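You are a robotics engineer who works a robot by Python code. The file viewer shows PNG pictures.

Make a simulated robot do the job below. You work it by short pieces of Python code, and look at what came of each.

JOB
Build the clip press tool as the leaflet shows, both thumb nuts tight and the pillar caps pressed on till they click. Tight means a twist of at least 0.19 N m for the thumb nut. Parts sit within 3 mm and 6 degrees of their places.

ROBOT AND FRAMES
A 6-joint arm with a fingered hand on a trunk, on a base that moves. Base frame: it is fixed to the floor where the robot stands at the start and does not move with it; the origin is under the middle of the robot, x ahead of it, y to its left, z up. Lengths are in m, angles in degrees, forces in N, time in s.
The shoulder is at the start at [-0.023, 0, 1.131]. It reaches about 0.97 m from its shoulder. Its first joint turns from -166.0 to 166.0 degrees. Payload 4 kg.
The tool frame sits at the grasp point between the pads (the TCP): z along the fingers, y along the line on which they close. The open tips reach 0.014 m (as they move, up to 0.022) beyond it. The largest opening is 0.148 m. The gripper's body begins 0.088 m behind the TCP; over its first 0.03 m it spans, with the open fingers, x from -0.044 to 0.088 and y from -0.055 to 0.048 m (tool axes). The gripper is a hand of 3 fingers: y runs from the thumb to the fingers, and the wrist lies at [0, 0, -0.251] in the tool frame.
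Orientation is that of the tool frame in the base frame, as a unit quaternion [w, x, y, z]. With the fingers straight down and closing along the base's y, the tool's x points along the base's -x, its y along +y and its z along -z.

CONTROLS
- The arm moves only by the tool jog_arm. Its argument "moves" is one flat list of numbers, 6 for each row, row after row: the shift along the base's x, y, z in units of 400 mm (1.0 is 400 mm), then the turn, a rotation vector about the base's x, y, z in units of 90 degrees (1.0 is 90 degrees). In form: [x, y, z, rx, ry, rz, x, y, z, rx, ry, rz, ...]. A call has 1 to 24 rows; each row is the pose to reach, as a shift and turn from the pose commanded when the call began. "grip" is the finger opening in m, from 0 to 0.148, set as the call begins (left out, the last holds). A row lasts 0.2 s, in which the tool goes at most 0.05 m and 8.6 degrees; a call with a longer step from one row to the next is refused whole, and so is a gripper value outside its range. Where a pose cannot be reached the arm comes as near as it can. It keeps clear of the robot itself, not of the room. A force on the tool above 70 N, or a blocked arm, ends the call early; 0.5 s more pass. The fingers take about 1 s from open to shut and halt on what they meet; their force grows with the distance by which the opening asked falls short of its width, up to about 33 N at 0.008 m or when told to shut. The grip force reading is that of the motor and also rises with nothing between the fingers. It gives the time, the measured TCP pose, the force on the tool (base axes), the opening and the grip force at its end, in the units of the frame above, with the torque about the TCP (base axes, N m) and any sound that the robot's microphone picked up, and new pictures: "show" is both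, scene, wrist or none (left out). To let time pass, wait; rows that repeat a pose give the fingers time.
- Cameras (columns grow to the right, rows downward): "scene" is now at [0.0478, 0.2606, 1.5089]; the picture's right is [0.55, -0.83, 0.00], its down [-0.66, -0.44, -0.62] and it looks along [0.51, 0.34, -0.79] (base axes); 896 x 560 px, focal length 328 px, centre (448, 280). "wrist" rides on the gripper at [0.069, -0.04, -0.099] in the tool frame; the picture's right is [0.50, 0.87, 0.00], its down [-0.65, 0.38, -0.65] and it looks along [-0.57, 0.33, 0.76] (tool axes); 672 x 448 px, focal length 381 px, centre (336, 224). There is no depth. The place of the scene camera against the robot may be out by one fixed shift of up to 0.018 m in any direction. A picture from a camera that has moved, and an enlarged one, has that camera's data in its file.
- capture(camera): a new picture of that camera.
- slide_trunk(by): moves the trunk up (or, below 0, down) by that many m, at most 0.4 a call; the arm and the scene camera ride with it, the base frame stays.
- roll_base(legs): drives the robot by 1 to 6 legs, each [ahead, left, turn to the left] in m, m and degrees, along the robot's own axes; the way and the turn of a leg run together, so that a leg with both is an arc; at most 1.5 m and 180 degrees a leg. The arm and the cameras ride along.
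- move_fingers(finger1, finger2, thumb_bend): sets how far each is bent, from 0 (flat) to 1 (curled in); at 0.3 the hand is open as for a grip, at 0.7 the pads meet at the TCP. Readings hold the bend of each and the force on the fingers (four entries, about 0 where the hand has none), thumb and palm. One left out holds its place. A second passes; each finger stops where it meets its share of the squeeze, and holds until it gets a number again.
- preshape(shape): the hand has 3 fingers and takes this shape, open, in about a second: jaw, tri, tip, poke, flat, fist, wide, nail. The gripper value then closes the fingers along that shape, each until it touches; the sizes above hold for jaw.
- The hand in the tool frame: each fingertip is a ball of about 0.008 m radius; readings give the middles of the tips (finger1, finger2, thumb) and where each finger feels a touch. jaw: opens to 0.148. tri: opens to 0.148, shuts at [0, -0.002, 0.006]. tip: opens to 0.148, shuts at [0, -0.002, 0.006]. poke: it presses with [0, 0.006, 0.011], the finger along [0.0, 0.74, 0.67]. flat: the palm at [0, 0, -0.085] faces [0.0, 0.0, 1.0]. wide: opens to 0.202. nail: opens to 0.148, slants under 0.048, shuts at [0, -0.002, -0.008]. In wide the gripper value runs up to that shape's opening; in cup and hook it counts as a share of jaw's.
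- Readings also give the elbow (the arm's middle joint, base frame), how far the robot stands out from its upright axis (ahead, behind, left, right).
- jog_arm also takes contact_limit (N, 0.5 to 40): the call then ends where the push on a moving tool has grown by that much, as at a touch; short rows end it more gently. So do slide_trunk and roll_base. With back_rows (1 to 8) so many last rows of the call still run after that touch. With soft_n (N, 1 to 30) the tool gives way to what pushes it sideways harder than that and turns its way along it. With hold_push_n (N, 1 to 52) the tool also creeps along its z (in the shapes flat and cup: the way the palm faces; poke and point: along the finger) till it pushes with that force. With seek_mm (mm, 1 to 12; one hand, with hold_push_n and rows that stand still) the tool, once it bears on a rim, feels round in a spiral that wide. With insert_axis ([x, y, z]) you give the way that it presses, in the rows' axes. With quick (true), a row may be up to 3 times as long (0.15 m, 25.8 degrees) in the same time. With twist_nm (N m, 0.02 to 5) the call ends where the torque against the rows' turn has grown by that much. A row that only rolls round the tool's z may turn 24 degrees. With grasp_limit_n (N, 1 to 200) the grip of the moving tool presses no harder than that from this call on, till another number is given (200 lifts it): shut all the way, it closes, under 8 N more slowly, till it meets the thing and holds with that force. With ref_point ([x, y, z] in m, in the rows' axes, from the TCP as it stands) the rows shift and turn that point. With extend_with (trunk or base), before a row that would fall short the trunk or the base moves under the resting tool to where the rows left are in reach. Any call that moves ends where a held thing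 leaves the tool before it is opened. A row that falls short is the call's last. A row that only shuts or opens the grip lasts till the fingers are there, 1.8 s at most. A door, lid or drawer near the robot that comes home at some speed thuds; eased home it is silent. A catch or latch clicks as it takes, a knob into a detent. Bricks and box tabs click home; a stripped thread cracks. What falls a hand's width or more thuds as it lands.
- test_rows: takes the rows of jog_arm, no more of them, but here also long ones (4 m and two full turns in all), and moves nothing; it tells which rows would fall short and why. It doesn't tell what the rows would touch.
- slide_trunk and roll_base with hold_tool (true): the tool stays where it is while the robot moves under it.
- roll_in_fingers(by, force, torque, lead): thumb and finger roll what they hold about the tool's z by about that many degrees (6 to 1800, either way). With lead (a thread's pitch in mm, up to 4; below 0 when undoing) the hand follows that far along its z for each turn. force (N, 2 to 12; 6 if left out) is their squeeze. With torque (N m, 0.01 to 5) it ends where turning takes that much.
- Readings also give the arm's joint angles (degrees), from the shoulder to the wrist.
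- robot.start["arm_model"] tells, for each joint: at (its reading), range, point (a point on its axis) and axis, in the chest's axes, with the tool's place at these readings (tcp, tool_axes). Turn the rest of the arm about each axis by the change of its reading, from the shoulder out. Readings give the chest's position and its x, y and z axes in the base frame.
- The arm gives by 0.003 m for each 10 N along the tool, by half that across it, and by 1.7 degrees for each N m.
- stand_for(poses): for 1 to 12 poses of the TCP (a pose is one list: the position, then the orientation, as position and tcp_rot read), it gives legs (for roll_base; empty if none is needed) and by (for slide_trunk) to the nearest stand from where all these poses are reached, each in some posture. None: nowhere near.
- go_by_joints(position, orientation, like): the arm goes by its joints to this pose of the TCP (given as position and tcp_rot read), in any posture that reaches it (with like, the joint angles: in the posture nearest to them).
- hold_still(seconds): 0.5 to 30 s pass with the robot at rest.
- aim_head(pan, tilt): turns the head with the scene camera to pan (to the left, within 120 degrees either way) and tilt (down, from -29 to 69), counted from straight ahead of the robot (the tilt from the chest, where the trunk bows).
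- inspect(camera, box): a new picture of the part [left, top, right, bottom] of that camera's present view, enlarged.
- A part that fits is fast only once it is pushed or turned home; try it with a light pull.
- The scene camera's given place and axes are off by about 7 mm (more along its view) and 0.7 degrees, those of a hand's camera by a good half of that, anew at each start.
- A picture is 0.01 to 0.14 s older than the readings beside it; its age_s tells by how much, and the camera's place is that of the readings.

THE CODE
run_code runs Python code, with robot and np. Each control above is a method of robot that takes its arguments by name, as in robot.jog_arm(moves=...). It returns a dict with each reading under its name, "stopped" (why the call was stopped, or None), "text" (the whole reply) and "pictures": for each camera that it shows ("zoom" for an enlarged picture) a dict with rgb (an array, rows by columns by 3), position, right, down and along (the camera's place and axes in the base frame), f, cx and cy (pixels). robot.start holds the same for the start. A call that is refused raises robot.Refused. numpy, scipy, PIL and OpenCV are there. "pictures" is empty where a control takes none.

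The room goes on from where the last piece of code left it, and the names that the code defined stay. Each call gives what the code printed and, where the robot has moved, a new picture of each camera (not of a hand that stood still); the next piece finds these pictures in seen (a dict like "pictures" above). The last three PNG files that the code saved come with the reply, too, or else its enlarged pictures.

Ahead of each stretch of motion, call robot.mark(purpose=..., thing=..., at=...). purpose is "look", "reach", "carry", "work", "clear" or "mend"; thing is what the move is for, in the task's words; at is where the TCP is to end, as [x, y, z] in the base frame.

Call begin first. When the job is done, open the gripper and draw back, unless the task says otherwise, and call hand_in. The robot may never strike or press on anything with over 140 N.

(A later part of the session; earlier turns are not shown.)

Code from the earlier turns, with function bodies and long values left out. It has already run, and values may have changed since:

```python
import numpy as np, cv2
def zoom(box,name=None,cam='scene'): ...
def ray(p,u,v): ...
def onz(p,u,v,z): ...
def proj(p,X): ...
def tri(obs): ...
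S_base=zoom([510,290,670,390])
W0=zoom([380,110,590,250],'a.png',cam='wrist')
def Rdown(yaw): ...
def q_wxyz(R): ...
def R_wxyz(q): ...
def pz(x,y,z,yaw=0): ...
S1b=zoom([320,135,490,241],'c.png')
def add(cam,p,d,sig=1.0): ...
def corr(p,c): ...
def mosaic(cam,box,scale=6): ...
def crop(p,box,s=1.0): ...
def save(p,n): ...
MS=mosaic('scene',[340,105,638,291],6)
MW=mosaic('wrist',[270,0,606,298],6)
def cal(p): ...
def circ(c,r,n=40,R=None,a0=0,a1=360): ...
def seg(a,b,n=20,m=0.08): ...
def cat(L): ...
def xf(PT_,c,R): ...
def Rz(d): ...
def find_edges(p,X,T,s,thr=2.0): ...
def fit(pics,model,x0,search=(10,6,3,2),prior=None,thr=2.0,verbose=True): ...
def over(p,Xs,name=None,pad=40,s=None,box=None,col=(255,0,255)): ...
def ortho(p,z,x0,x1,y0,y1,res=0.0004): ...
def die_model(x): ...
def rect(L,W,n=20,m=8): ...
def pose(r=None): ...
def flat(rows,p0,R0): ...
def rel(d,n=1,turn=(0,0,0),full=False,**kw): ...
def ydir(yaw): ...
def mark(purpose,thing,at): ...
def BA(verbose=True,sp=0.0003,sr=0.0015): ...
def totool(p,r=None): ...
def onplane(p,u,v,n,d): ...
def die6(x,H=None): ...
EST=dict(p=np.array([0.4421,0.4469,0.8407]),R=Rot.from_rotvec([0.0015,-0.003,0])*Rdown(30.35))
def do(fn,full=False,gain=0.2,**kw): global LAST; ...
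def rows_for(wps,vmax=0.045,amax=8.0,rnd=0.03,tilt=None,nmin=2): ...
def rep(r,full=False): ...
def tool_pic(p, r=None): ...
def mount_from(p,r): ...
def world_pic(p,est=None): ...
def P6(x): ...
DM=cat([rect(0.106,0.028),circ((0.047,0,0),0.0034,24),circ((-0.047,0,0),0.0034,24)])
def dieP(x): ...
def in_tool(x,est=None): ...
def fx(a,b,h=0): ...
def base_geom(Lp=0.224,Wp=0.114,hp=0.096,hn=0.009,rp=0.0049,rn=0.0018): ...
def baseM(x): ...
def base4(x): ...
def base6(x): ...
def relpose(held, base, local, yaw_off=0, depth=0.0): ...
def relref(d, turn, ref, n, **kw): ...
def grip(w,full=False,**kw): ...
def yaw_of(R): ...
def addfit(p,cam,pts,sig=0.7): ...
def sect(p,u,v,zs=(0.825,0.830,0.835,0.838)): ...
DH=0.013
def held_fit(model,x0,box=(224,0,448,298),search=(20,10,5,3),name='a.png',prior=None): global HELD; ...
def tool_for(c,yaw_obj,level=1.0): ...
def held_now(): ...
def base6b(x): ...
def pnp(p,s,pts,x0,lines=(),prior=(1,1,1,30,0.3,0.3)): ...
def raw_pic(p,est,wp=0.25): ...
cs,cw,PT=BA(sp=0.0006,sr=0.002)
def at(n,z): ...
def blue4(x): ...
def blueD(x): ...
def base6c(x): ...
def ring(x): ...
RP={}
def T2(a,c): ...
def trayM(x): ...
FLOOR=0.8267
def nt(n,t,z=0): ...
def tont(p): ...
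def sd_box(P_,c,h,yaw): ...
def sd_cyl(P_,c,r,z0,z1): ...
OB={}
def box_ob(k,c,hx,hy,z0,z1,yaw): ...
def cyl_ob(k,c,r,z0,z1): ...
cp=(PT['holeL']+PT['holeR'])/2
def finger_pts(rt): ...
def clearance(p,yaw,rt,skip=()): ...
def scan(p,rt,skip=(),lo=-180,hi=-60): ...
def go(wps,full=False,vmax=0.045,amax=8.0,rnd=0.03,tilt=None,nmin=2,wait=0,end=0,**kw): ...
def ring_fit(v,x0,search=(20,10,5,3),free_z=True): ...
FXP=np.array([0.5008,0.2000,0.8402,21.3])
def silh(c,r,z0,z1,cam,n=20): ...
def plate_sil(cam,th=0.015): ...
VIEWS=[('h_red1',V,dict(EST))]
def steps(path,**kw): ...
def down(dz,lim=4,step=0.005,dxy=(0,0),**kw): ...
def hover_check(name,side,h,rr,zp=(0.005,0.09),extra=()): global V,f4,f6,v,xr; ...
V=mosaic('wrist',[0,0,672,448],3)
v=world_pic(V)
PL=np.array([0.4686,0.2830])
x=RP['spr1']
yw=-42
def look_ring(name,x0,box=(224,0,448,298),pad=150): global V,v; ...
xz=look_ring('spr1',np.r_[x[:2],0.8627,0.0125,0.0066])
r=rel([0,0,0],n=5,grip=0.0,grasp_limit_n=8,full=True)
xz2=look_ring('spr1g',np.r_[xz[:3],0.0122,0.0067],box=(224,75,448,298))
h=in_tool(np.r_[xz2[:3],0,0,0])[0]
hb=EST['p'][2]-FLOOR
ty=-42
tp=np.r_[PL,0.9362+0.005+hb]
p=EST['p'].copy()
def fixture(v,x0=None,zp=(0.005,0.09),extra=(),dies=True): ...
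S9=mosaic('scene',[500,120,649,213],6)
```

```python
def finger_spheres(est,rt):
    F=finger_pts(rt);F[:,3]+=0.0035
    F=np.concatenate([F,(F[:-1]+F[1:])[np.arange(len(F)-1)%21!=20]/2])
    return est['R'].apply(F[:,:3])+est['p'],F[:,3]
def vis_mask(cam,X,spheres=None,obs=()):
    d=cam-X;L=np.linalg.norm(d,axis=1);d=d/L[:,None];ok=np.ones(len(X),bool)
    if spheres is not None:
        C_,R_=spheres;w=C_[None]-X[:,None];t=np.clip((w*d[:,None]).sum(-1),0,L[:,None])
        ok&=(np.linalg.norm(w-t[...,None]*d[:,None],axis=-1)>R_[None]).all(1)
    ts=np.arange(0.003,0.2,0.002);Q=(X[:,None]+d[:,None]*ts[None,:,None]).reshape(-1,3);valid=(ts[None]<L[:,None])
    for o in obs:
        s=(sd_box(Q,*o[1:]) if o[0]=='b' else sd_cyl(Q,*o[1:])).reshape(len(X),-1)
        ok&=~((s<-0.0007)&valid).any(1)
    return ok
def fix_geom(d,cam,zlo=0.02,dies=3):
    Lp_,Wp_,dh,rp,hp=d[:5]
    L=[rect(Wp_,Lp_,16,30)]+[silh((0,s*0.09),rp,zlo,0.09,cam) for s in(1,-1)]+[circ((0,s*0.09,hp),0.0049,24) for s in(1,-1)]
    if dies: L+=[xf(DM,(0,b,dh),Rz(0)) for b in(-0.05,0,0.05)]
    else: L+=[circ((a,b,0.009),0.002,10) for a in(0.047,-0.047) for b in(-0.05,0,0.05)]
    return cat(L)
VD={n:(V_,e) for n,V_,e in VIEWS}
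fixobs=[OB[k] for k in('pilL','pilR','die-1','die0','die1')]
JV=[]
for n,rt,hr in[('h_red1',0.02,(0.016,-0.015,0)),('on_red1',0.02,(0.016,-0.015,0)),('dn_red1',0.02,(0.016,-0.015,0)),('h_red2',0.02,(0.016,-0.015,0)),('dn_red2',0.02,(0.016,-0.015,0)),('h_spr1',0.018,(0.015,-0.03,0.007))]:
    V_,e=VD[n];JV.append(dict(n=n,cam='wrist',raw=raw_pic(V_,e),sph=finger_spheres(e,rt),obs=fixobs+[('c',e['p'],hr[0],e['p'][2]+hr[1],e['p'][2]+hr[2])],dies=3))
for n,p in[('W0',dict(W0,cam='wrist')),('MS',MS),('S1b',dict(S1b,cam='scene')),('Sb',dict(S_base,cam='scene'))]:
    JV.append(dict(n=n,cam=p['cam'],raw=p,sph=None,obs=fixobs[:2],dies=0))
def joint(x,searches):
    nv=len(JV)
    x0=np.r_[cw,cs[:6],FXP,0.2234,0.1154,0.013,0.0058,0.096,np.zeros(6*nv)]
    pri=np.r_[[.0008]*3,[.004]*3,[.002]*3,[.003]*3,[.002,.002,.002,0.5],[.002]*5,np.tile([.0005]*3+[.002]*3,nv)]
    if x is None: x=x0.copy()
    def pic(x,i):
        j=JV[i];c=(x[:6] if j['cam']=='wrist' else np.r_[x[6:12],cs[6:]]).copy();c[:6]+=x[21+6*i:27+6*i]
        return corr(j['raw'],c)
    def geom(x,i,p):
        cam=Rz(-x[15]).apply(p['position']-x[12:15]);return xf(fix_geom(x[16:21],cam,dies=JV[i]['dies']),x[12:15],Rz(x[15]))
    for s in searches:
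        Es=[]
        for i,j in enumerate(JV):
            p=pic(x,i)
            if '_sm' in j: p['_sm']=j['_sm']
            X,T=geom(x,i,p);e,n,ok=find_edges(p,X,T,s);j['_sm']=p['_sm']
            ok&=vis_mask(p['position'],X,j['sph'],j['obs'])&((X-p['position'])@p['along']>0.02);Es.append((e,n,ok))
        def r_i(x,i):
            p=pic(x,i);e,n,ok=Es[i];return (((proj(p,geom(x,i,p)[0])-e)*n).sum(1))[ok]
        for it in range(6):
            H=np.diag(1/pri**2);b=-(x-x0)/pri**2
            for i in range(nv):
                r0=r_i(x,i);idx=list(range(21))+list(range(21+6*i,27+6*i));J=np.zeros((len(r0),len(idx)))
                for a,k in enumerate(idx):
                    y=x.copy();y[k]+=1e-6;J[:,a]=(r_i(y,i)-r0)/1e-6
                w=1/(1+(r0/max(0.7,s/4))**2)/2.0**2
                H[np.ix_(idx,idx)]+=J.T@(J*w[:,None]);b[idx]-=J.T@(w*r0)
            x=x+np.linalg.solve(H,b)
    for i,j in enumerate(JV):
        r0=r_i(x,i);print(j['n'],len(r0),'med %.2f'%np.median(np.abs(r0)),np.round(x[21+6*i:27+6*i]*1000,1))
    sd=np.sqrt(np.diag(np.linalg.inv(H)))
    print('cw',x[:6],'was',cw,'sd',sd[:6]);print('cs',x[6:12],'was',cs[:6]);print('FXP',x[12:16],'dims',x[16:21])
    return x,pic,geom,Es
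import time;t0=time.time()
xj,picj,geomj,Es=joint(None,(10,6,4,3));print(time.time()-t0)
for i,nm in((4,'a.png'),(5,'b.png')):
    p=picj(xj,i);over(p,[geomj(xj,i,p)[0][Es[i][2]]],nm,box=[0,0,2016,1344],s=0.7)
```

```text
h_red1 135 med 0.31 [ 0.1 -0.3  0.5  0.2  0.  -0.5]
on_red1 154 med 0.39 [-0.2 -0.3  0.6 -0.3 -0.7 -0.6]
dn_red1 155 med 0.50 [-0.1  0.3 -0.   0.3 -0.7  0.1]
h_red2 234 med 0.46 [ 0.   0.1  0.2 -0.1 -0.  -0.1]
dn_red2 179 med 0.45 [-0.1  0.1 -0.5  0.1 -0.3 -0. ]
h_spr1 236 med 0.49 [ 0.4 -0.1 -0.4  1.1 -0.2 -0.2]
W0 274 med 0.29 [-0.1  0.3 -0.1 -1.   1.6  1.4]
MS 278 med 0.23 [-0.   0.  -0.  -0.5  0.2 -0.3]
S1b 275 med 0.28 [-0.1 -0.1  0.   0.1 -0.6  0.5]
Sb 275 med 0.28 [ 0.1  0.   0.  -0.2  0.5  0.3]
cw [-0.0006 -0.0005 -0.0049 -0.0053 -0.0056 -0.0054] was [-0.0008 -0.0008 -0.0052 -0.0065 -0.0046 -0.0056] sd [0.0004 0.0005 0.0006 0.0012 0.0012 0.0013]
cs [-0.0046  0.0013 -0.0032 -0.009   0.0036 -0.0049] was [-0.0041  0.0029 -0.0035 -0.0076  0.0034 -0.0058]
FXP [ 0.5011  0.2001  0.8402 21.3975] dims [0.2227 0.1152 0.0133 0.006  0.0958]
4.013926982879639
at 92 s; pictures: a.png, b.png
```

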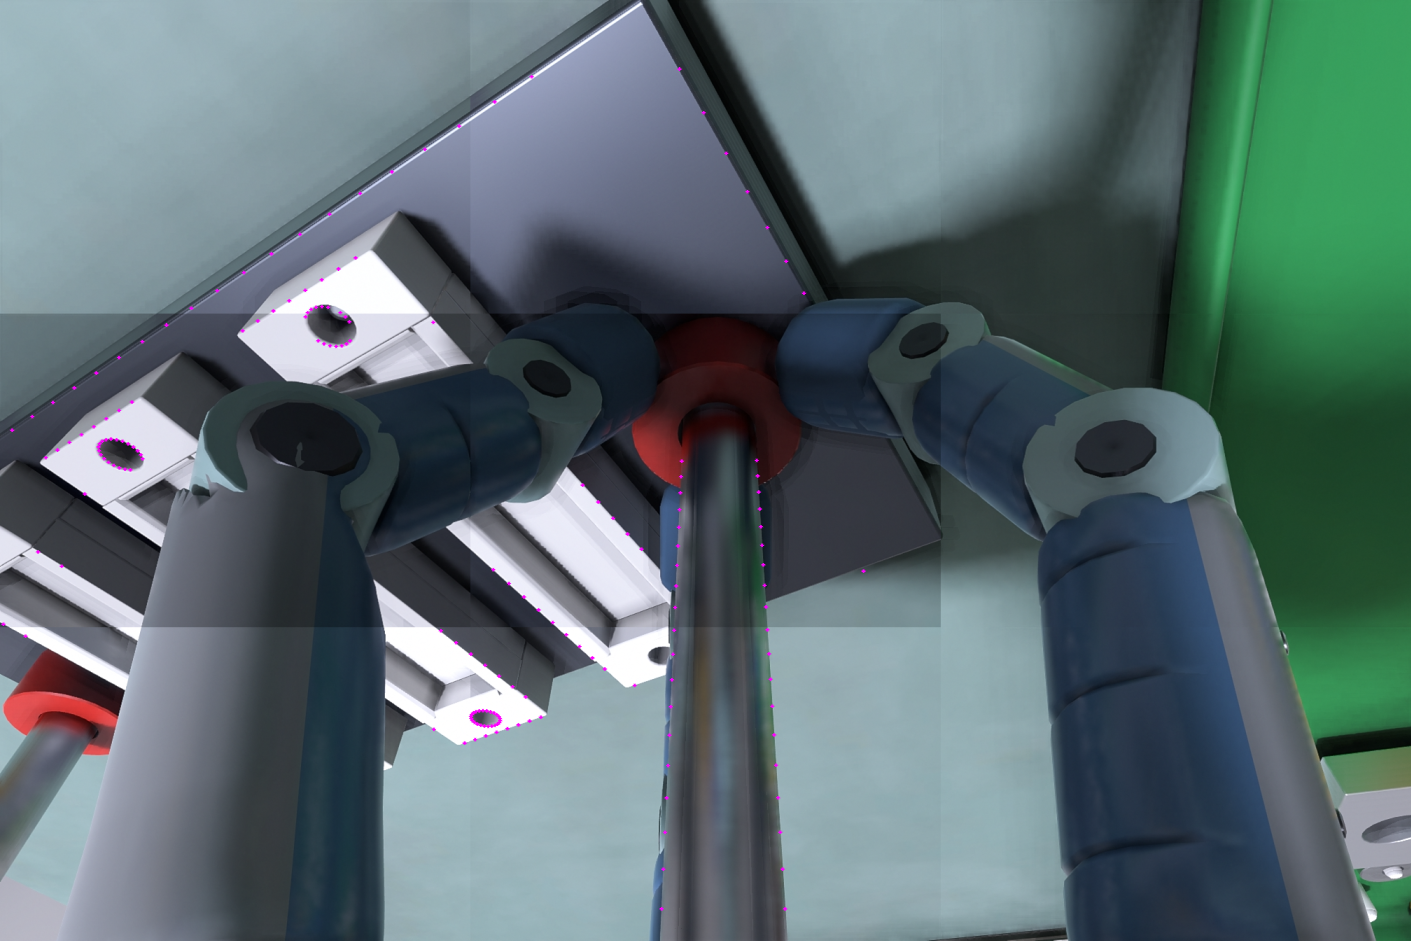

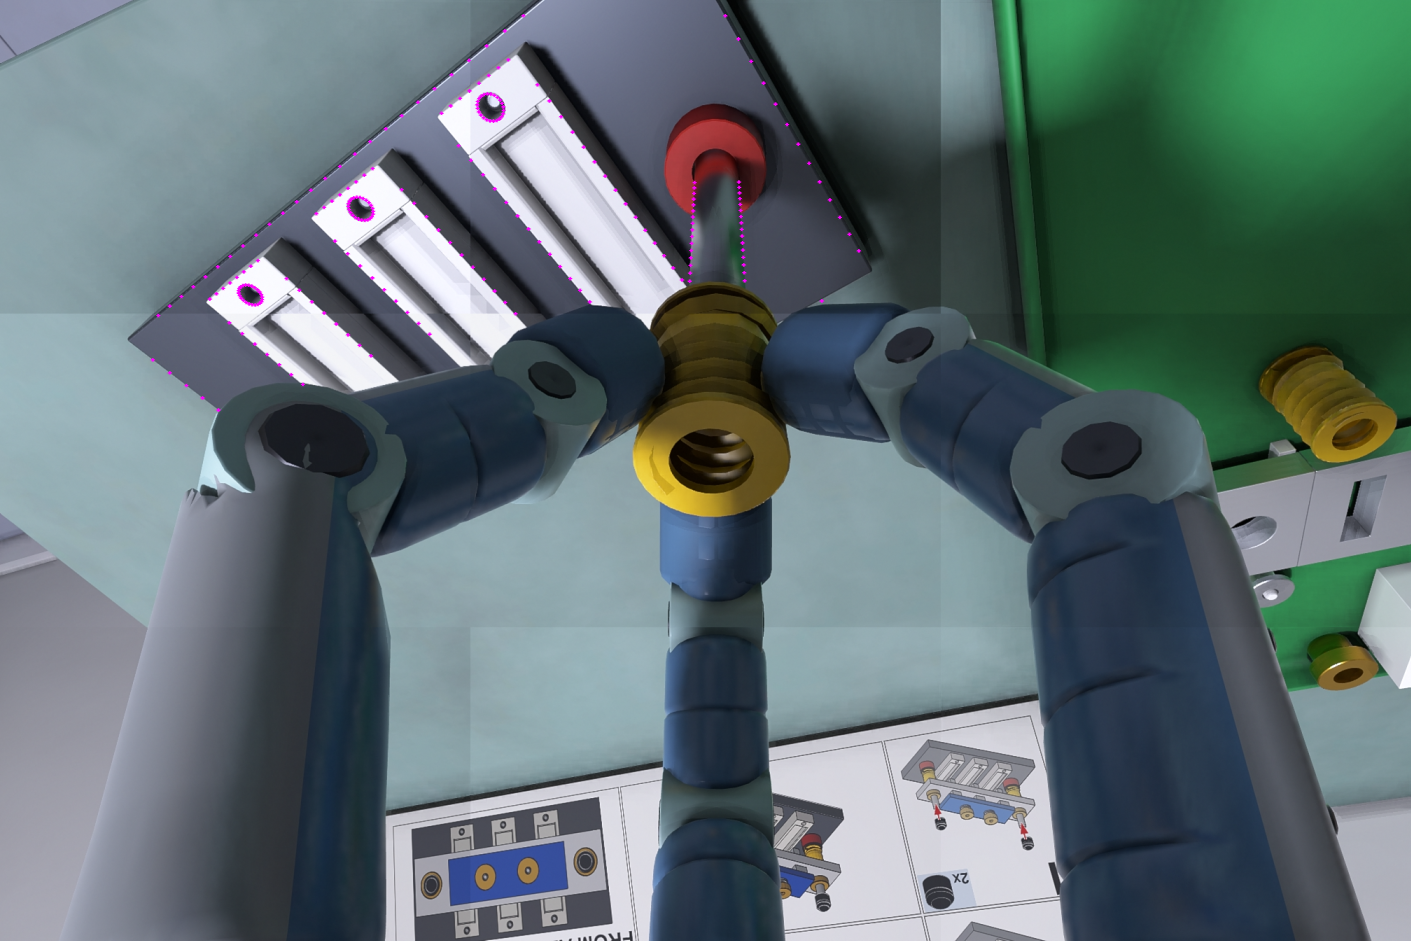

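```python
cw=xj[:6].copy();cs=np.r_[xj[6:12],cs[6:]];FXP=xj[12:16].copy();DIM=xj[16:21].copy();Lp,Wp,DH=DIM[:3]
for s,k in((1,'pilL'),(-1,'pilR')): cyl_ob(k,fx(0,0.09*s),0.006,0.83,0.936)
def regis(p,sph=None,obs=None,geom=None,searches=(10,6,4,3),sp=0.001,sr=0.0025,zlo=0.02):
    obs=fixobs if obs is None else obs
    cam=Rz(-FXP[3]).apply(p['position']-FXP[:3])
    X,T=xf(fix_geom(DIM,cam,zlo),FXP[:3],Rz(FXP[3])) if geom is None else geom
    m=vis_mask(p['position'],X,sph,obs)&((X-p['position'])@p['along']>0.02);X,T=X[m],T[m]
    c=np.zeros(6);pri=np.array([sp]*3+[sr]*3);p=dict(p)
    for s in searches:
        q=corr(p,c);e,n,ok=find_edges(q,X,T,s);p['_sm']=q['_sm']
        f=lambda c:(((proj(corr(p,c),X)-e)*n).sum(1))[ok]
        for it in range(5):
            r0=f(c);J=np.stack([(f(c+1e-6*np.eye(6)[k])-r0)/1e-6 for k in range(6)],1);w=1/(1+(r0/max(0.7,s/4))**2)/4
            c=c+np.linalg.solve(J.T@(J*w[:,None])+np.diag(1/pri**2),-J.T@(w*r0)-c/pri**2)
    q=corr(p,c);print('  regis n',ok.sum(),'med %.2f'%np.median(np.abs(f(c))),'shift mm',np.round((q['position']-p['position'])*1000,1),'rot mrad',np.round(c[3:]*1000,1))
    q['X']=X[ok];return q
e=VD['h_spr1'][1];heldob=('c',e['p'],0.015,e['p'][2]-0.03,e['p'][2]+0.007)
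vw=regis(world_pic(VD['h_spr1'][0],e),finger_spheres(e,0.018),fixobs+[heldob])
vs=regis(cal(S9),finger_spheres(e,0.018),fixobs+[heldob,('c',e['p'],0.09,e['p'][2]+0.085,1.2)],sp=0.0005,sr=0.001)
top=fit([vw,vs],lambda y:ring(np.r_[y,0.0122,0.0067]),e['p']+[0,0,0.007],search=(8,5,3));print('top',top,'pillar',fx(0,0.09,0.096),'TCP',e['p'])
def lower_arc(p,c,r,half=75):
    a=np.degrees(np.arctan2(*(p['position']-c)[1::-1]));return circ(c,r,24,a0=a-half,a1=a+half)
bots=[]
for p in(vw,vs):
    b=fit([p],lambda y:lower_arc(p,np.r_[y,top[2]-0.036],0.0125),top[:2],search=(6,4,2));bots.append(b);print('bottom',b)
over(vw,[ring(np.r_[top,0.0122,0.0067])[0],lower_arc(vw,np.r_[bots[0],top[2]-0.036],0.0125)[0]],'a.png',pad=100)
over(vs,[vs['X'],ring(np.r_[top,0.0122,0.0067])[0],lower_arc(vs,np.r_[bots[1],top[2]-0.036],0.0125)[0]],'b.png',box=[100,80,800,560],s=2);
```

```text
regis n 236 med 0.46 shift mm [-0.4  0.4  0.2] rot mrad [ 1.3 -0.  -0.8]
  regis n 346 med 0.55 shift mm [-0.2  0.2 -0.1] rot mrad [-0.7  0.2 -0.1]
  fit med 0.67 px, inl 111/160
top [0.467  0.283  0.9765] pillar [0.4682 0.2839 0.9362] TCP [0.4683 0.2829 0.9701]
  fit med 0.27 px, inl 21/24
bottom [0.4677 0.2832]
  fit med 0.30 px, inl 16/24
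bottom [0.4688 0.2814]
at 92 s; pictures: a.png, b.png
```

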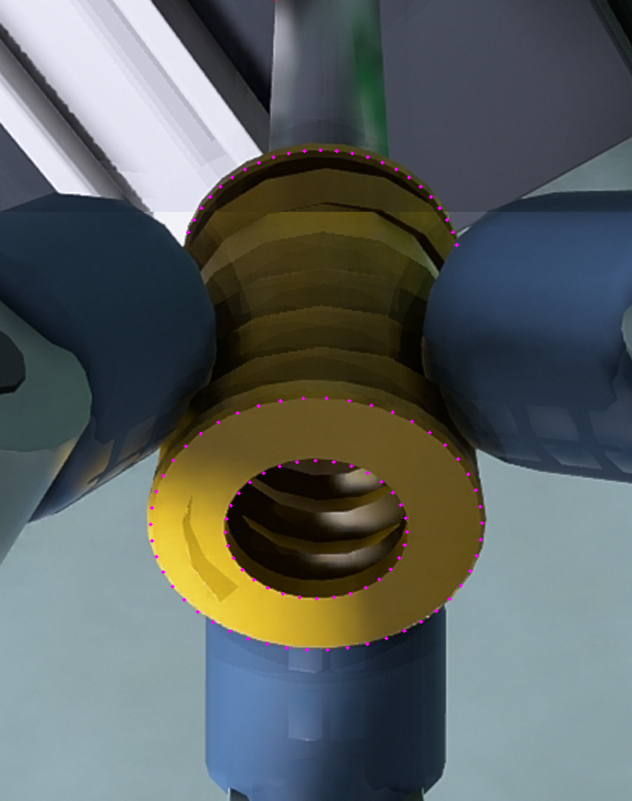

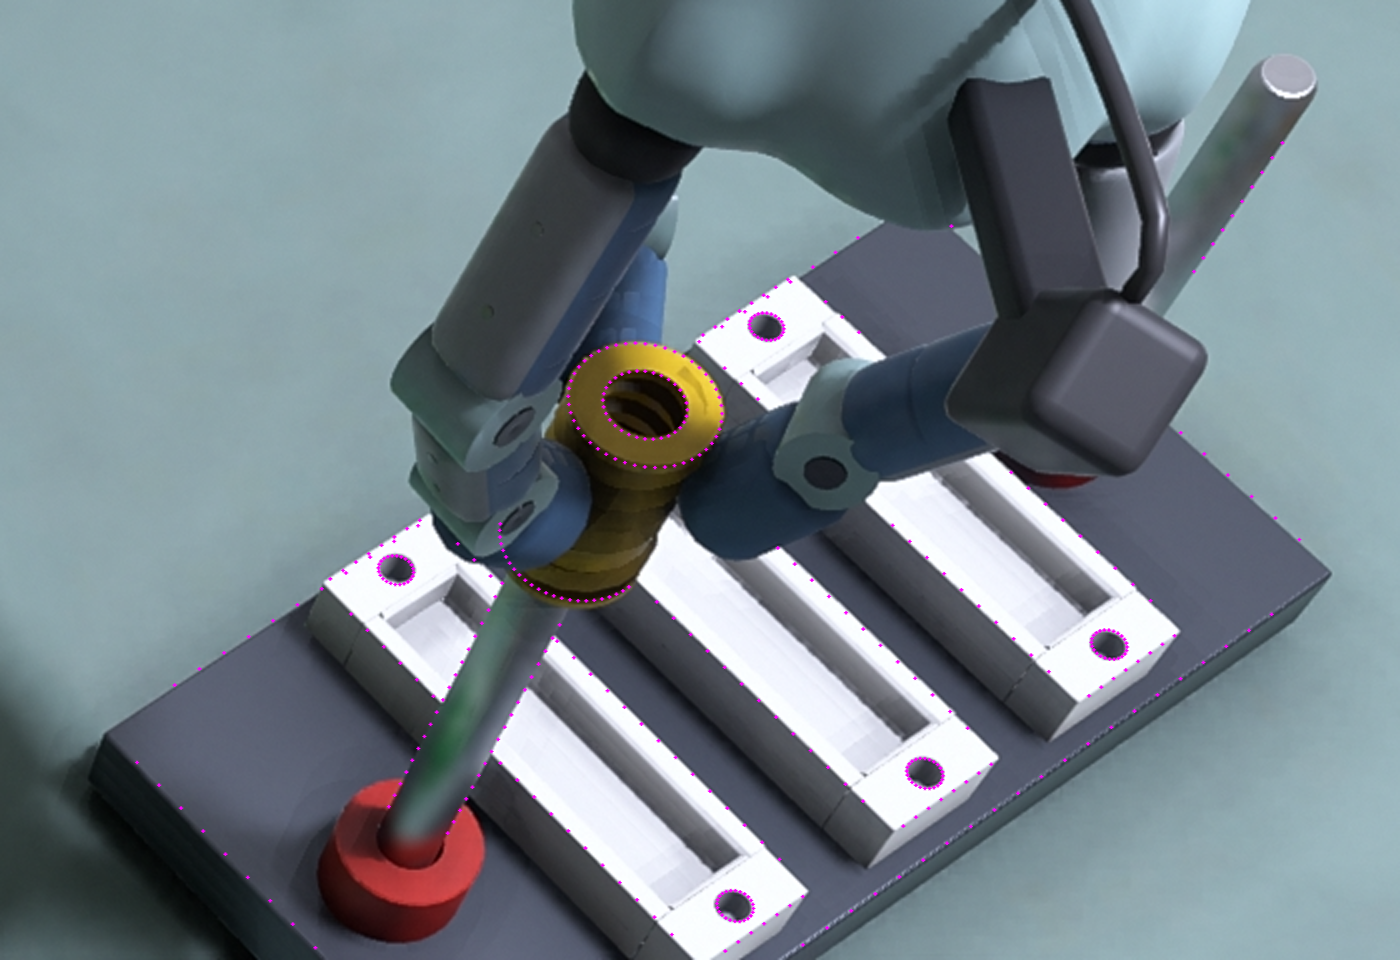

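```python
r=down(EST['p'][2]-(0.855+hb-0.0015),lim=4,dxy=(0.0011,0.0008))
V=mosaic('wrist',[0,0,672,448],2);save(V,'a.png')
```

```text
t 95.9 p [0.469  0.2852 0.8812] yaw -41.94 zax [ 0.0012 -0.0026] F [-0.7, -0.1, 1.9] T [0.0, -0.03, -0.04] w 0.0221 g 5.4 stop None
    {'touch': [[0.011, 0.0051, 0.0049], [-0.0101, 0.0055, 0.0061], [0.0003, -0.0126, 0.0051]]}
    tips [[0.0158, 0.008, 0.0047], [-0.0156, 0.0093, 0.0063], [0.0, -0.0188, 0.0048]] ff [3.7, 4.4, 0.0, 0.0, 4.5, 0.0] bend [0.65, 0.65, 0.63] J [17.9, 26.2, 0.0, 119.8, 4.6, 27.1, -69.9]
    meas-est mm [-0.4  1.5 -1.4] deg [-0.15 -0.07  0.05]
    went 88.9 of 87.6 mm
at 96 s; pictures: scene, wrist, a.png
```

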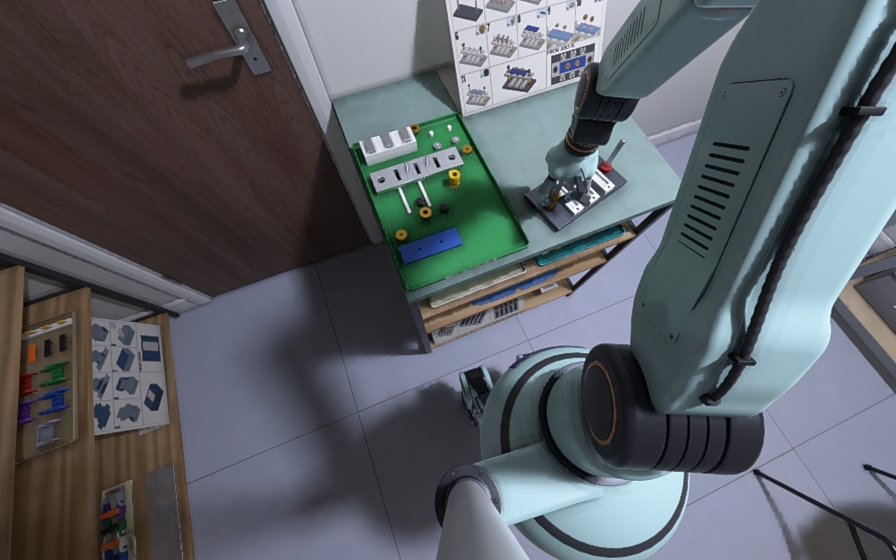

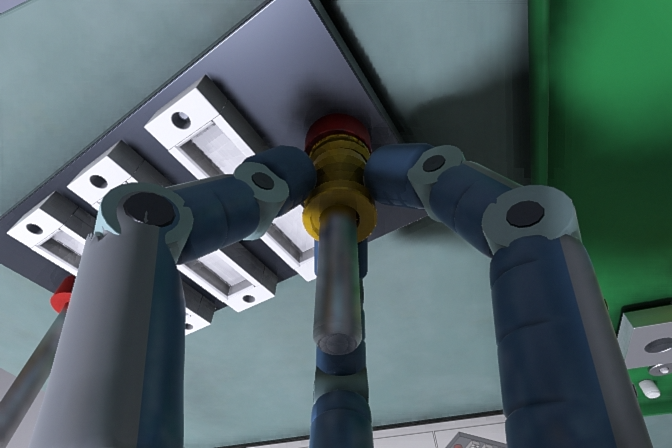

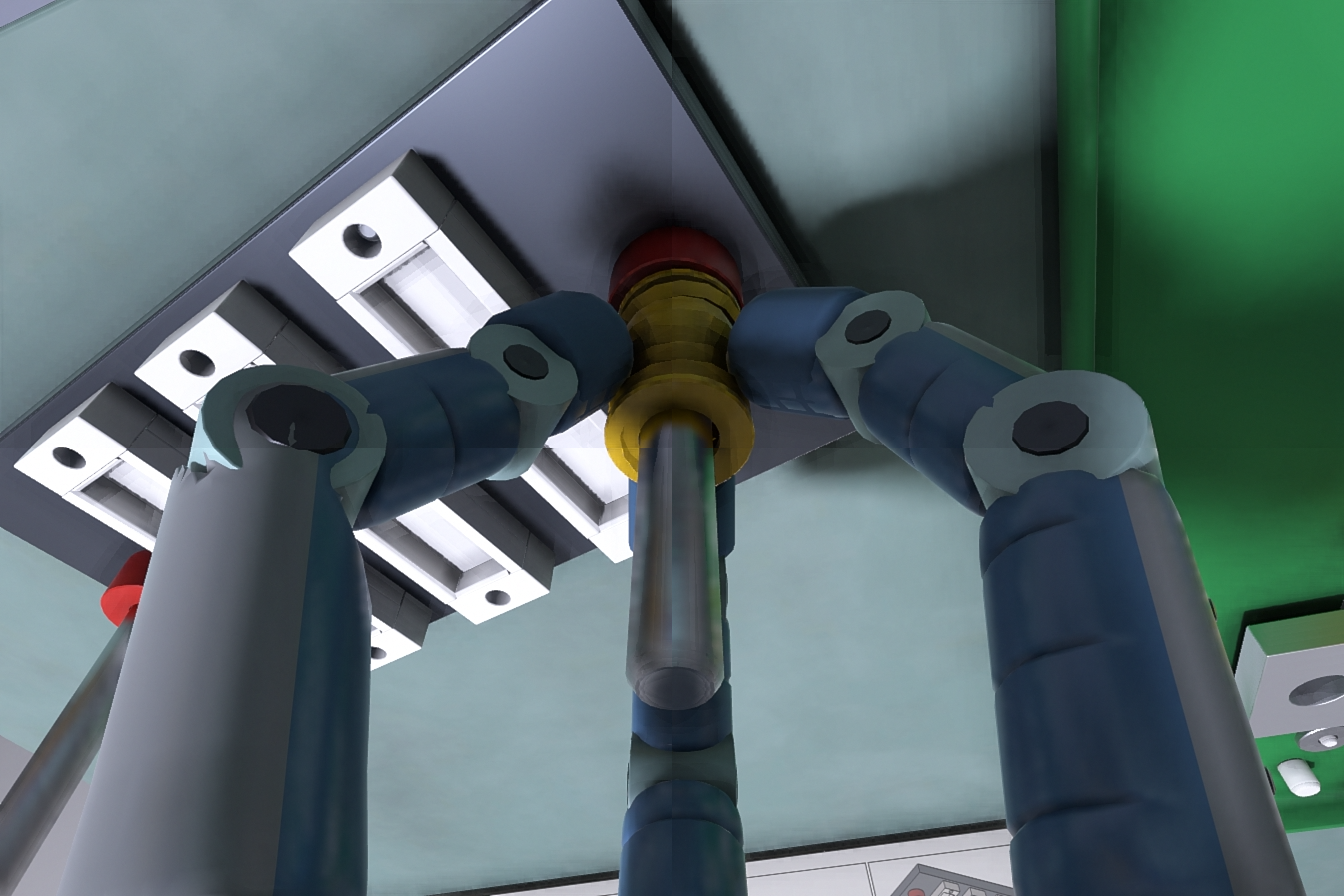

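```python
OB.pop('spr1');p=EST['p'].copy()
mark('clear','first spring',[p[0],p[1],0.96])
rel([0,0,0.001],n=2,grip=0.034)
x=RP['spr2'];yw=-68;print(clearance(np.r_[x[:2],0.856],yw,0.025,['spr2']))
mark('reach','second spring',[x[0],x[1],0.856])
go([([p[0],p[1],0.98],-42),([x[0]-0.01,x[1]-0.02,0.95],yw),([x[0],x[1],0.892],yw)],rnd=0.022,full=True)
xz=look_ring('spr2',np.r_[x[:2],0.8627,0.0122,0.0067])
Vp=mosaic('wrist',[0,0,672,448],3);VIEWS.append(('spr2all',Vp,dict(EST)));save(crop(Vp,[0,0,2016,1344],0.7),'b.png')
```

```text
t 97.2 p [0.4689 0.2852 0.8809] yaw -42.05 zax [ 0.0011 -0.0026] F [0.1, -0.1, 0.3] T [-0.02, 0.02, 0.03] w 0.0346 g 0.0 stop None
    meas-est mm [-0.5  1.2 -2.4] deg [-0.12 -0.05 -0.07]
(np.float64(0.009385946936038211), 'plate')
t 99.7 p [0.5944 0.4769 0.8916] yaw -67.98 zax [0.0011 0.0017] F [1.1, 0.3, 0.2] T [0.02, 0.02, 0.0] w 0.0345 g 0.1 stop None
    tips [[0.0215, 0.0128, 0.0063], [-0.0225, 0.0122, 0.0068], [-0.0004, -0.0243, 0.0064]] ff [0.0, 0.0, 0.0, 0.0, 0.0, 0.0] bend [0.61, 0.61, 0.6] J [-6.5, 35.5, 0.0, 96.7, -1.1, 40.5, -14.5]
    meas-est mm [ 0.4  1.  -0.4] deg [ 0.1  -0.06  0.02]
  fit med 0.35 px, inl 67/80
  fit med 0.35 px, inl 68/80
spr2 [0.594  0.4759 0.8627] free z [0.5942 0.4755 0.8614] fixed z [0.5936 0.476  0.8627 0.0121 0.0067] tool [ 0.0001 -0.0005  0.0292]
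at 100 s; pictures: scene, wrist, a.png, b.png
```

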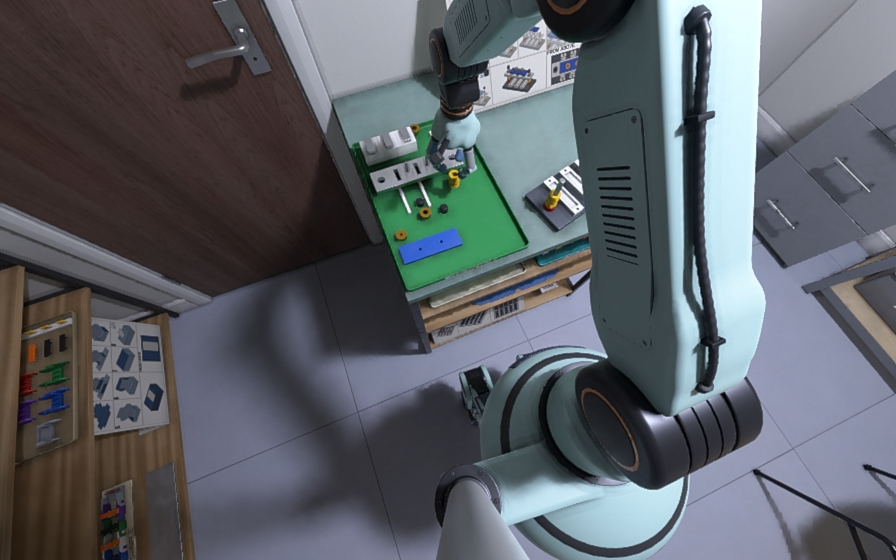

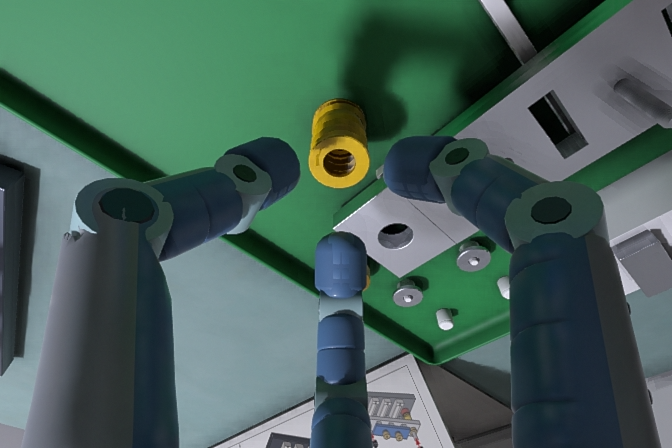

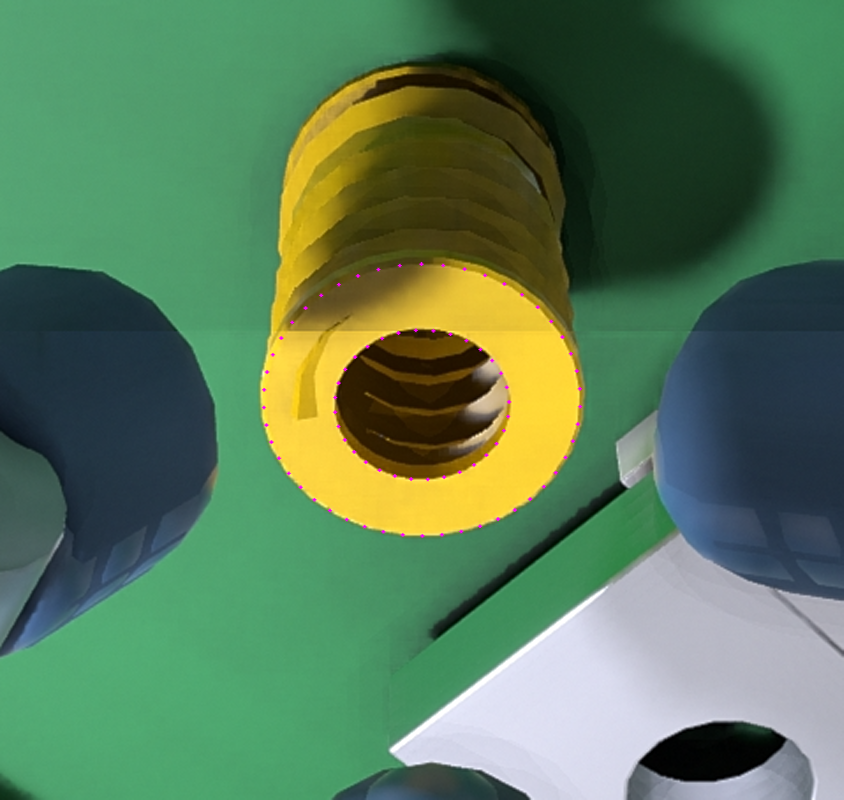

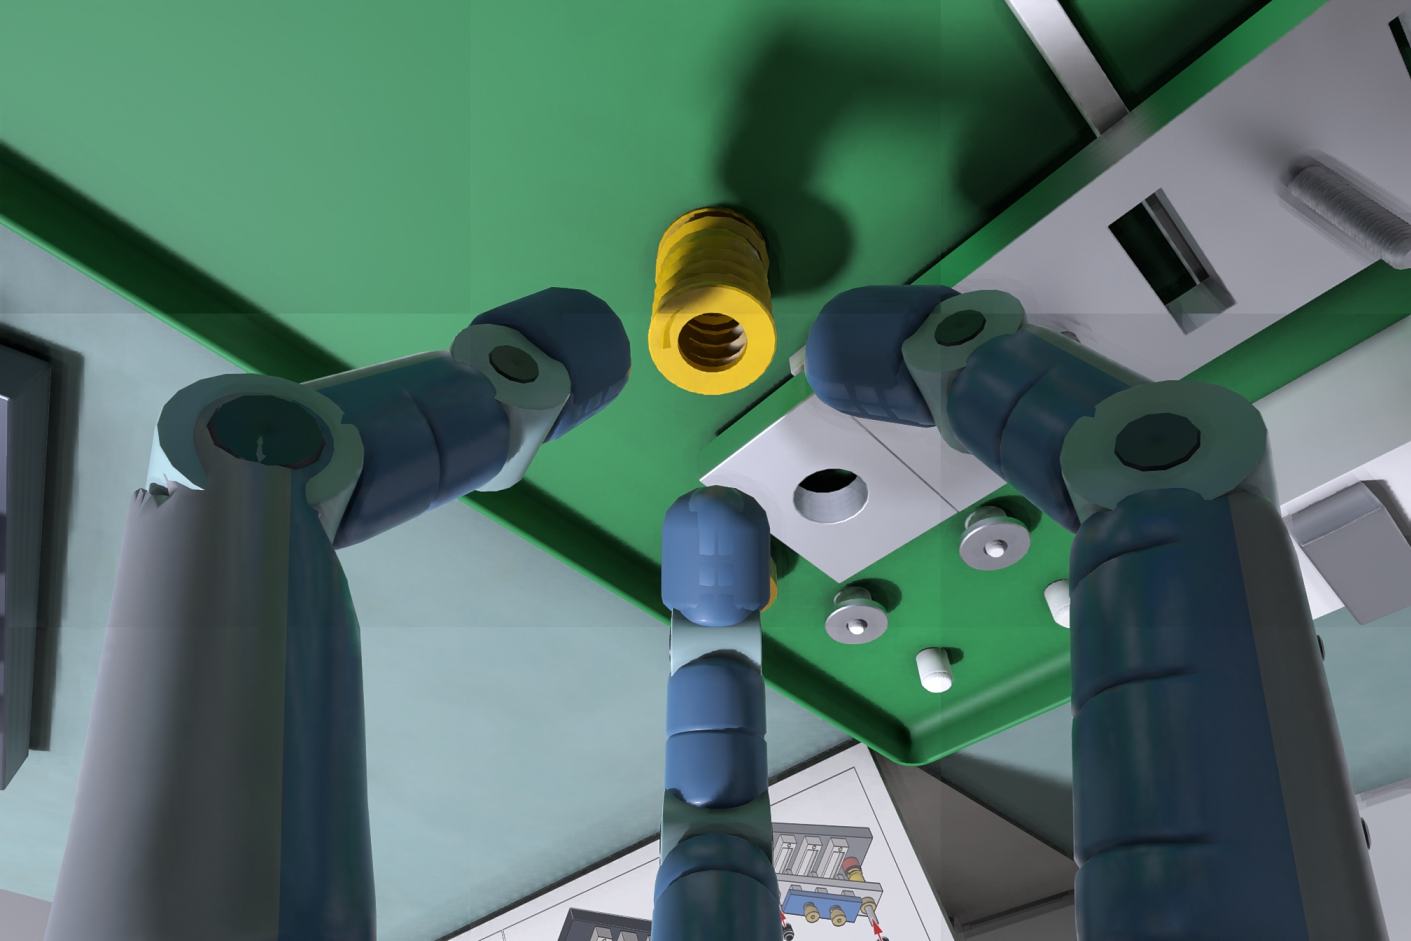

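```python
go([([0.5941,0.4754,0.856],yw)],vmax=0.012)
r=rel([0,0,0],n=5,grip=0.0,grasp_limit_n=8,full=True)
xz2=look_ring('spr2g',np.r_[xz[:3],0.0122,0.0067],box=(224,75,448,298));h=in_tool(np.r_[xz2[:3],0,0,0])[0]
assert 0.018<r['gripper_width']<0.028 and np.abs(h[:2]).max()<0.003
hb=EST['p'][2]-FLOOR
ty=-68;tp=fx(0,-0.09,0.096+0.005+hb)-Rdown(ty).apply(h*[0.7,0.7,0]);print(tp)
mark('carry','second spring',[tp[0],tp[1],0.884])
p=EST['p'].copy()
go([([p[0],p[1],0.93],yw),([p[0]-0.02,p[1]-0.14,0.99],ty),([tp[0],tp[1],0.988],ty),(tp,ty)],rnd=0.025,full=True)
def two_view(name,h,rr,rt,hr,sbox,target,zlo=0.02,geom=None,obs=None,search=(8,5,3),model=None):
    global vw,vs,top
    V=mosaic('wrist',[0,0,672,448],3);e=dict(EST);VIEWS.append((name,V,e))
    Sx=mosaic('scene',sbox,6)
    obs=fixobs if obs is None else obs
    heldob=('c',e['p'],hr[0],e['p'][2]+hr[1],e['p'][2]+hr[2])
    w=world_pic(V,e);s=cal(Sx)
    vw=regis(w,finger_spheres(e,rt),obs+[heldob],zlo=zlo,geom=None if geom is None else geom(w['position']))
    vs=regis(s,finger_spheres(e,rt),obs+[heldob,('c',e['p'],0.09,e['p'][2]+0.085,1.2)],sp=0.0005,sr=0.001,zlo=zlo,geom=None if geom is None else geom(s['position']))
    c0=e['R'].apply(h)+e['p']+(vw['position']-w['position'])
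    model=model or (lambda y:ring(np.r_[y,rr]))
    top=fit([vw,vs],model,c0,search=search);tw=fit([vw],lambda y:model(np.r_[y,c0[2]]),c0[:2],search=search)
    print('top',top,'wrist only',tw,'start',c0,'target',target,'TCP',e['p'],'\n offset mm',np.round((target-top)*1000,1))
    over(vw,[vw['X'],model(top)[0]],'a.png',box=[300,0,1716,900],s=0.8)
    u,w_=proj(vs,top);over(vs,[vs['X'],model(top)[0]],'b.png',box=[u-300,w_-120,u+200,w_+280],s=2)
    return target-top
off=two_view('h_spr2',h,(0.0122,0.0067),0.018,(0.015,-0.03,0.007),[520,110,669,203],fx(0,-0.09,0.096))
```

```text
t 101.0 p [0.5939 0.4746 0.856 ] yaw -67.98 zax [0.0011 0.0017] F [0.0, 0.9, 0.1] T [-0.03, 0.01, 0.05] w 0.0345 g 0.1 stop None
    meas-est mm [-0.2 -0.8  0. ] deg [ 0.1  -0.06  0.02]
t 103.0 p [0.594  0.4746 0.8562] yaw -67.98 zax [0.0011 0.0017] F [0.1, 0.5, -0.6] T [-0.03, 0.0, 0.04] w 0.0218 g 8.0 stop None
    {'mean force': [0.02, -0.02, 0.12], 'touch': [[0.0103, 0.0054, 0.0056], [-0.0091, 0.0049, 0.0056], [-0.001, -0.0131, 0.0055]]}
    tips [[0.0151, 0.0093, 0.0059], [-0.0137, 0.008, 0.0055], [-0.0003, -0.0186, 0.0062]] ff [6.8, 6.9, 0.0, 0.0, 6.4, 0.1] bend [0.65, 0.66, 0.64] J [-6.3, 39.3, 0.0, 96.8, -1.1, 36.6, -14.6]
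    meas-est mm [-0.1 -0.6  0.2] deg [ 0.08 -0.05  0.01]
  fit med 0.41 px, inl 56/80
  fit med 0.53 px, inl 56/80
spr2g [0.5936 0.476  0.8627] free z [0.5916 0.4775 0.8637] fixed z [0.5922 0.477  0.8627 0.0124 0.0067] tool [ 0.0024 -0.001  -0.0067]
[0.5352 0.115  0.9705]
t 105.8 p [0.5362 0.1166 0.9712] yaw -67.98 zax [0.0011 0.0017] F [0.1, 0.1, -1.2] T [-0.01, 0.01, 0.01] w 0.0219 g 8.1 stop None
    {'touch': [[0.0112, 0.0051, 0.0055], [-0.0101, 0.0054, 0.0052], [-0.0006, -0.0125, 0.0051]]}
    tips [[0.0161, 0.0095, 0.005], [-0.0151, 0.008, 0.0049], [-0.0003, -0.0186, 0.0062]] ff [6.6, 6.5, 0.0, 0.0, 6.5, 0.0] bend [0.65, 0.66, 0.64] J [33.3, 32.3, 0.0, 89.0, 5.1, 52.7, -58.0]
    meas-est mm [1.  1.6 0.7] deg [ 0.1  -0.06  0.02]
  regis n 115 med 0.27 shift mm [ 0.5 -0.3 -0.4] rot mrad [-1.  -0.2  0.9]
  regis n 427 med 0.45 shift mm [-0.2  0.2 -0. ] rot mrad [-0.9  0.2 -0.3]
  fit med 0.40 px, inl 131/160
  fit med 0.42 px, inl 65/80
top [0.5343 0.1164 0.977 ] wrist only [0.5344 0.1164] start [0.5341 0.1169 0.9769] target [0.5339 0.1163 0.9362] TCP [0.5354 0.1153 0.9707] 
 offset mm [ -0.4  -0.1 -40.8]
at 106 s; pictures: scene, wrist, a.png, b.png
```

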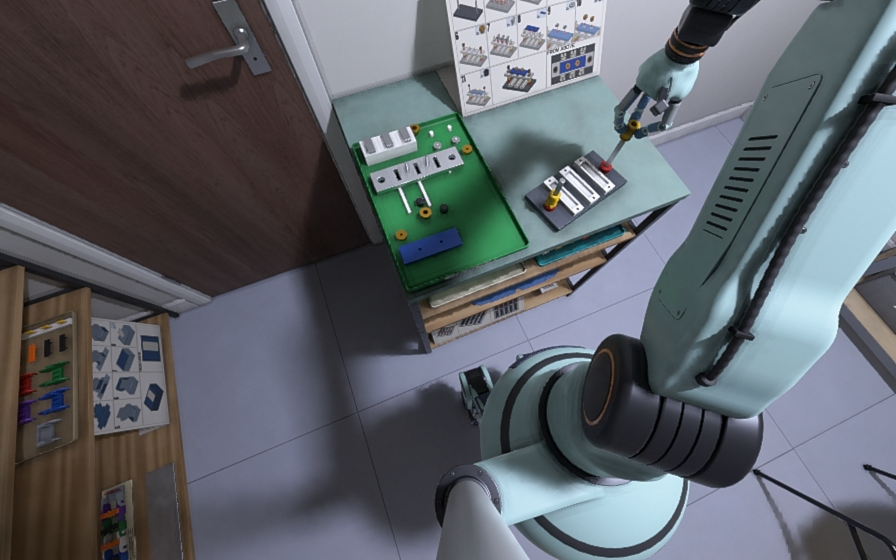

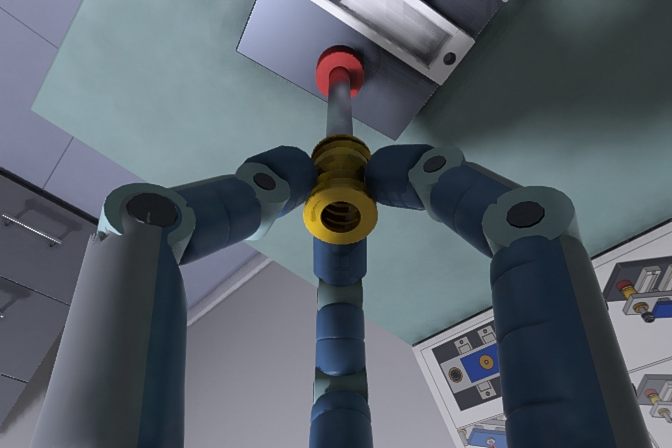

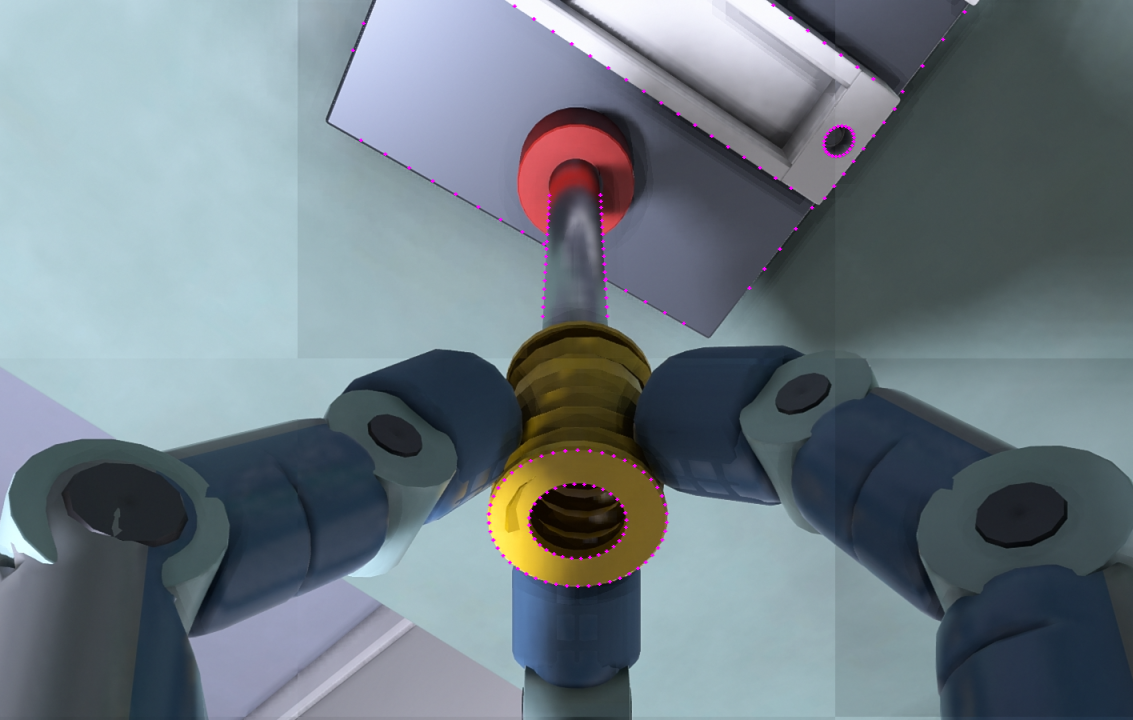

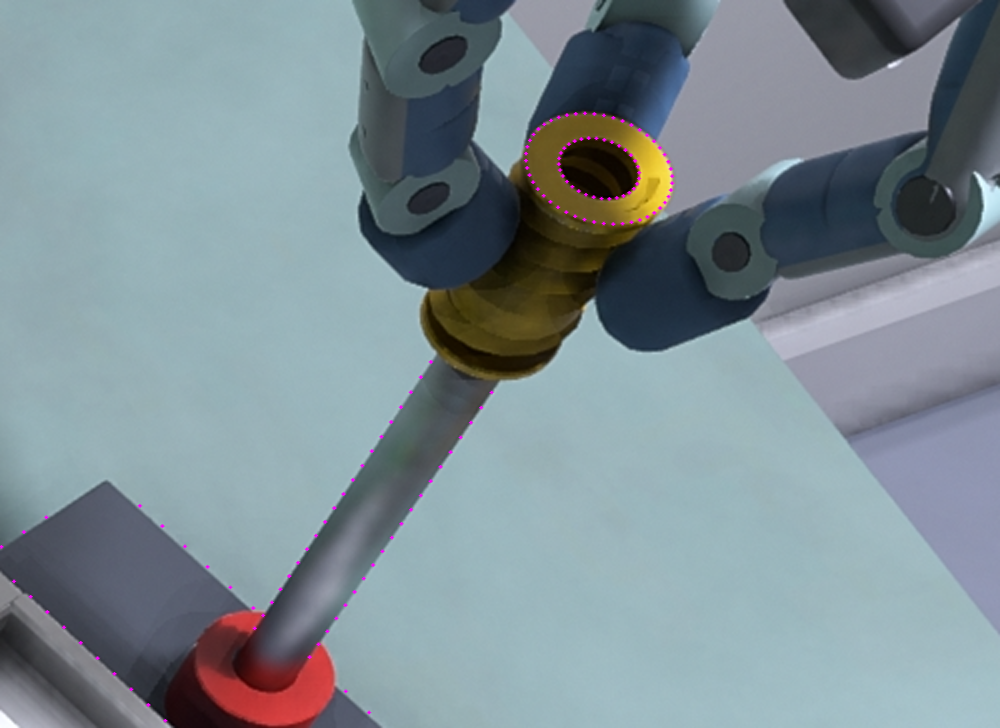

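```python
r=down(EST['p'][2]-(0.855+hb-0.002),lim=4,dxy=(-0.0005,-0.0004))
V=mosaic('wrist',[0,0,672,448],2);save(V,'a.png')
# punch plate measured from the earlier pictures
ms,mw=cal(MS),cal(MW);vp=world_pic(*VD2) if False else world_pic(Vp,[e for n,V_,e in VIEWS if n=='spr2all'][0])
def plate_geom(L=0.22,W=0.055,rh=0.0095,sl=0.034,sw=0.011,sp=0.05):
    G=[rect(W,L,10,36)]+[circ((0,s*0.09,0),rh,32) for s in(1,-1)]
    for b in(-sp,0,sp): G.append(xf(rect(sl,sw,10,4),(0,b,0),Rz(0)))
    return cat(G)
xp=fit([ms,mw,vp],lambda x:xf(plate_geom(*x[4:]),x[:3],Rz(x[3])),[*cp,7.5,0.22,0.055,0.0095,0.034,0.011,0.05],search=(6,4,2));print(xp)
PG=plate_geom(*xp[4:])
over(mw,[xf(PG,xp[:3],Rz(xp[3]))[0]],'b.png',pad=60);over(vp,[xf(PG,xp[:3],Rz(xp[3]))[0]],'c.png',box=[900,0,2016,1000],s=0.9);
```

```text
t 109.9 p [0.5351 0.1144 0.8827] yaw -68.24 zax [ 0.0017 -0.0011] F [-0.7, 0.2, 2.3] T [0.02, -0.01, 0.01] w 0.0219 g 7.7 stop None
    {'touch': [[0.0112, 0.0065, 0.0059], [-0.0093, 0.0059, 0.0064], [0.0003, -0.0123, 0.0053]]}
    tips [[0.0164, 0.0093, 0.0061], [-0.0136, 0.0071, 0.0059], [-0.0002, -0.0179, 0.0053]] ff [6.3, 6.8, 0.1, 0.0, 7.1, 0.1] bend [0.65, 0.65, 0.63] J [32.7, 40.3, 0.0, 91.0, 5.8, 42.7, -58.6]
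    meas-est mm [ 0.2 -0.5  0.4] deg [-0.08 -0.08 -0.24]
    went 88.0 of 88.3 mm
  fit med 0.33 px, inl 474/720
[0.6457 0.5541 0.8461 7.3452 0.2196 0.056  0.0094 0.0348 0.0108 0.05  ]
at 110 s; pictures: scene, wrist, a.png, b.png, c.png
```

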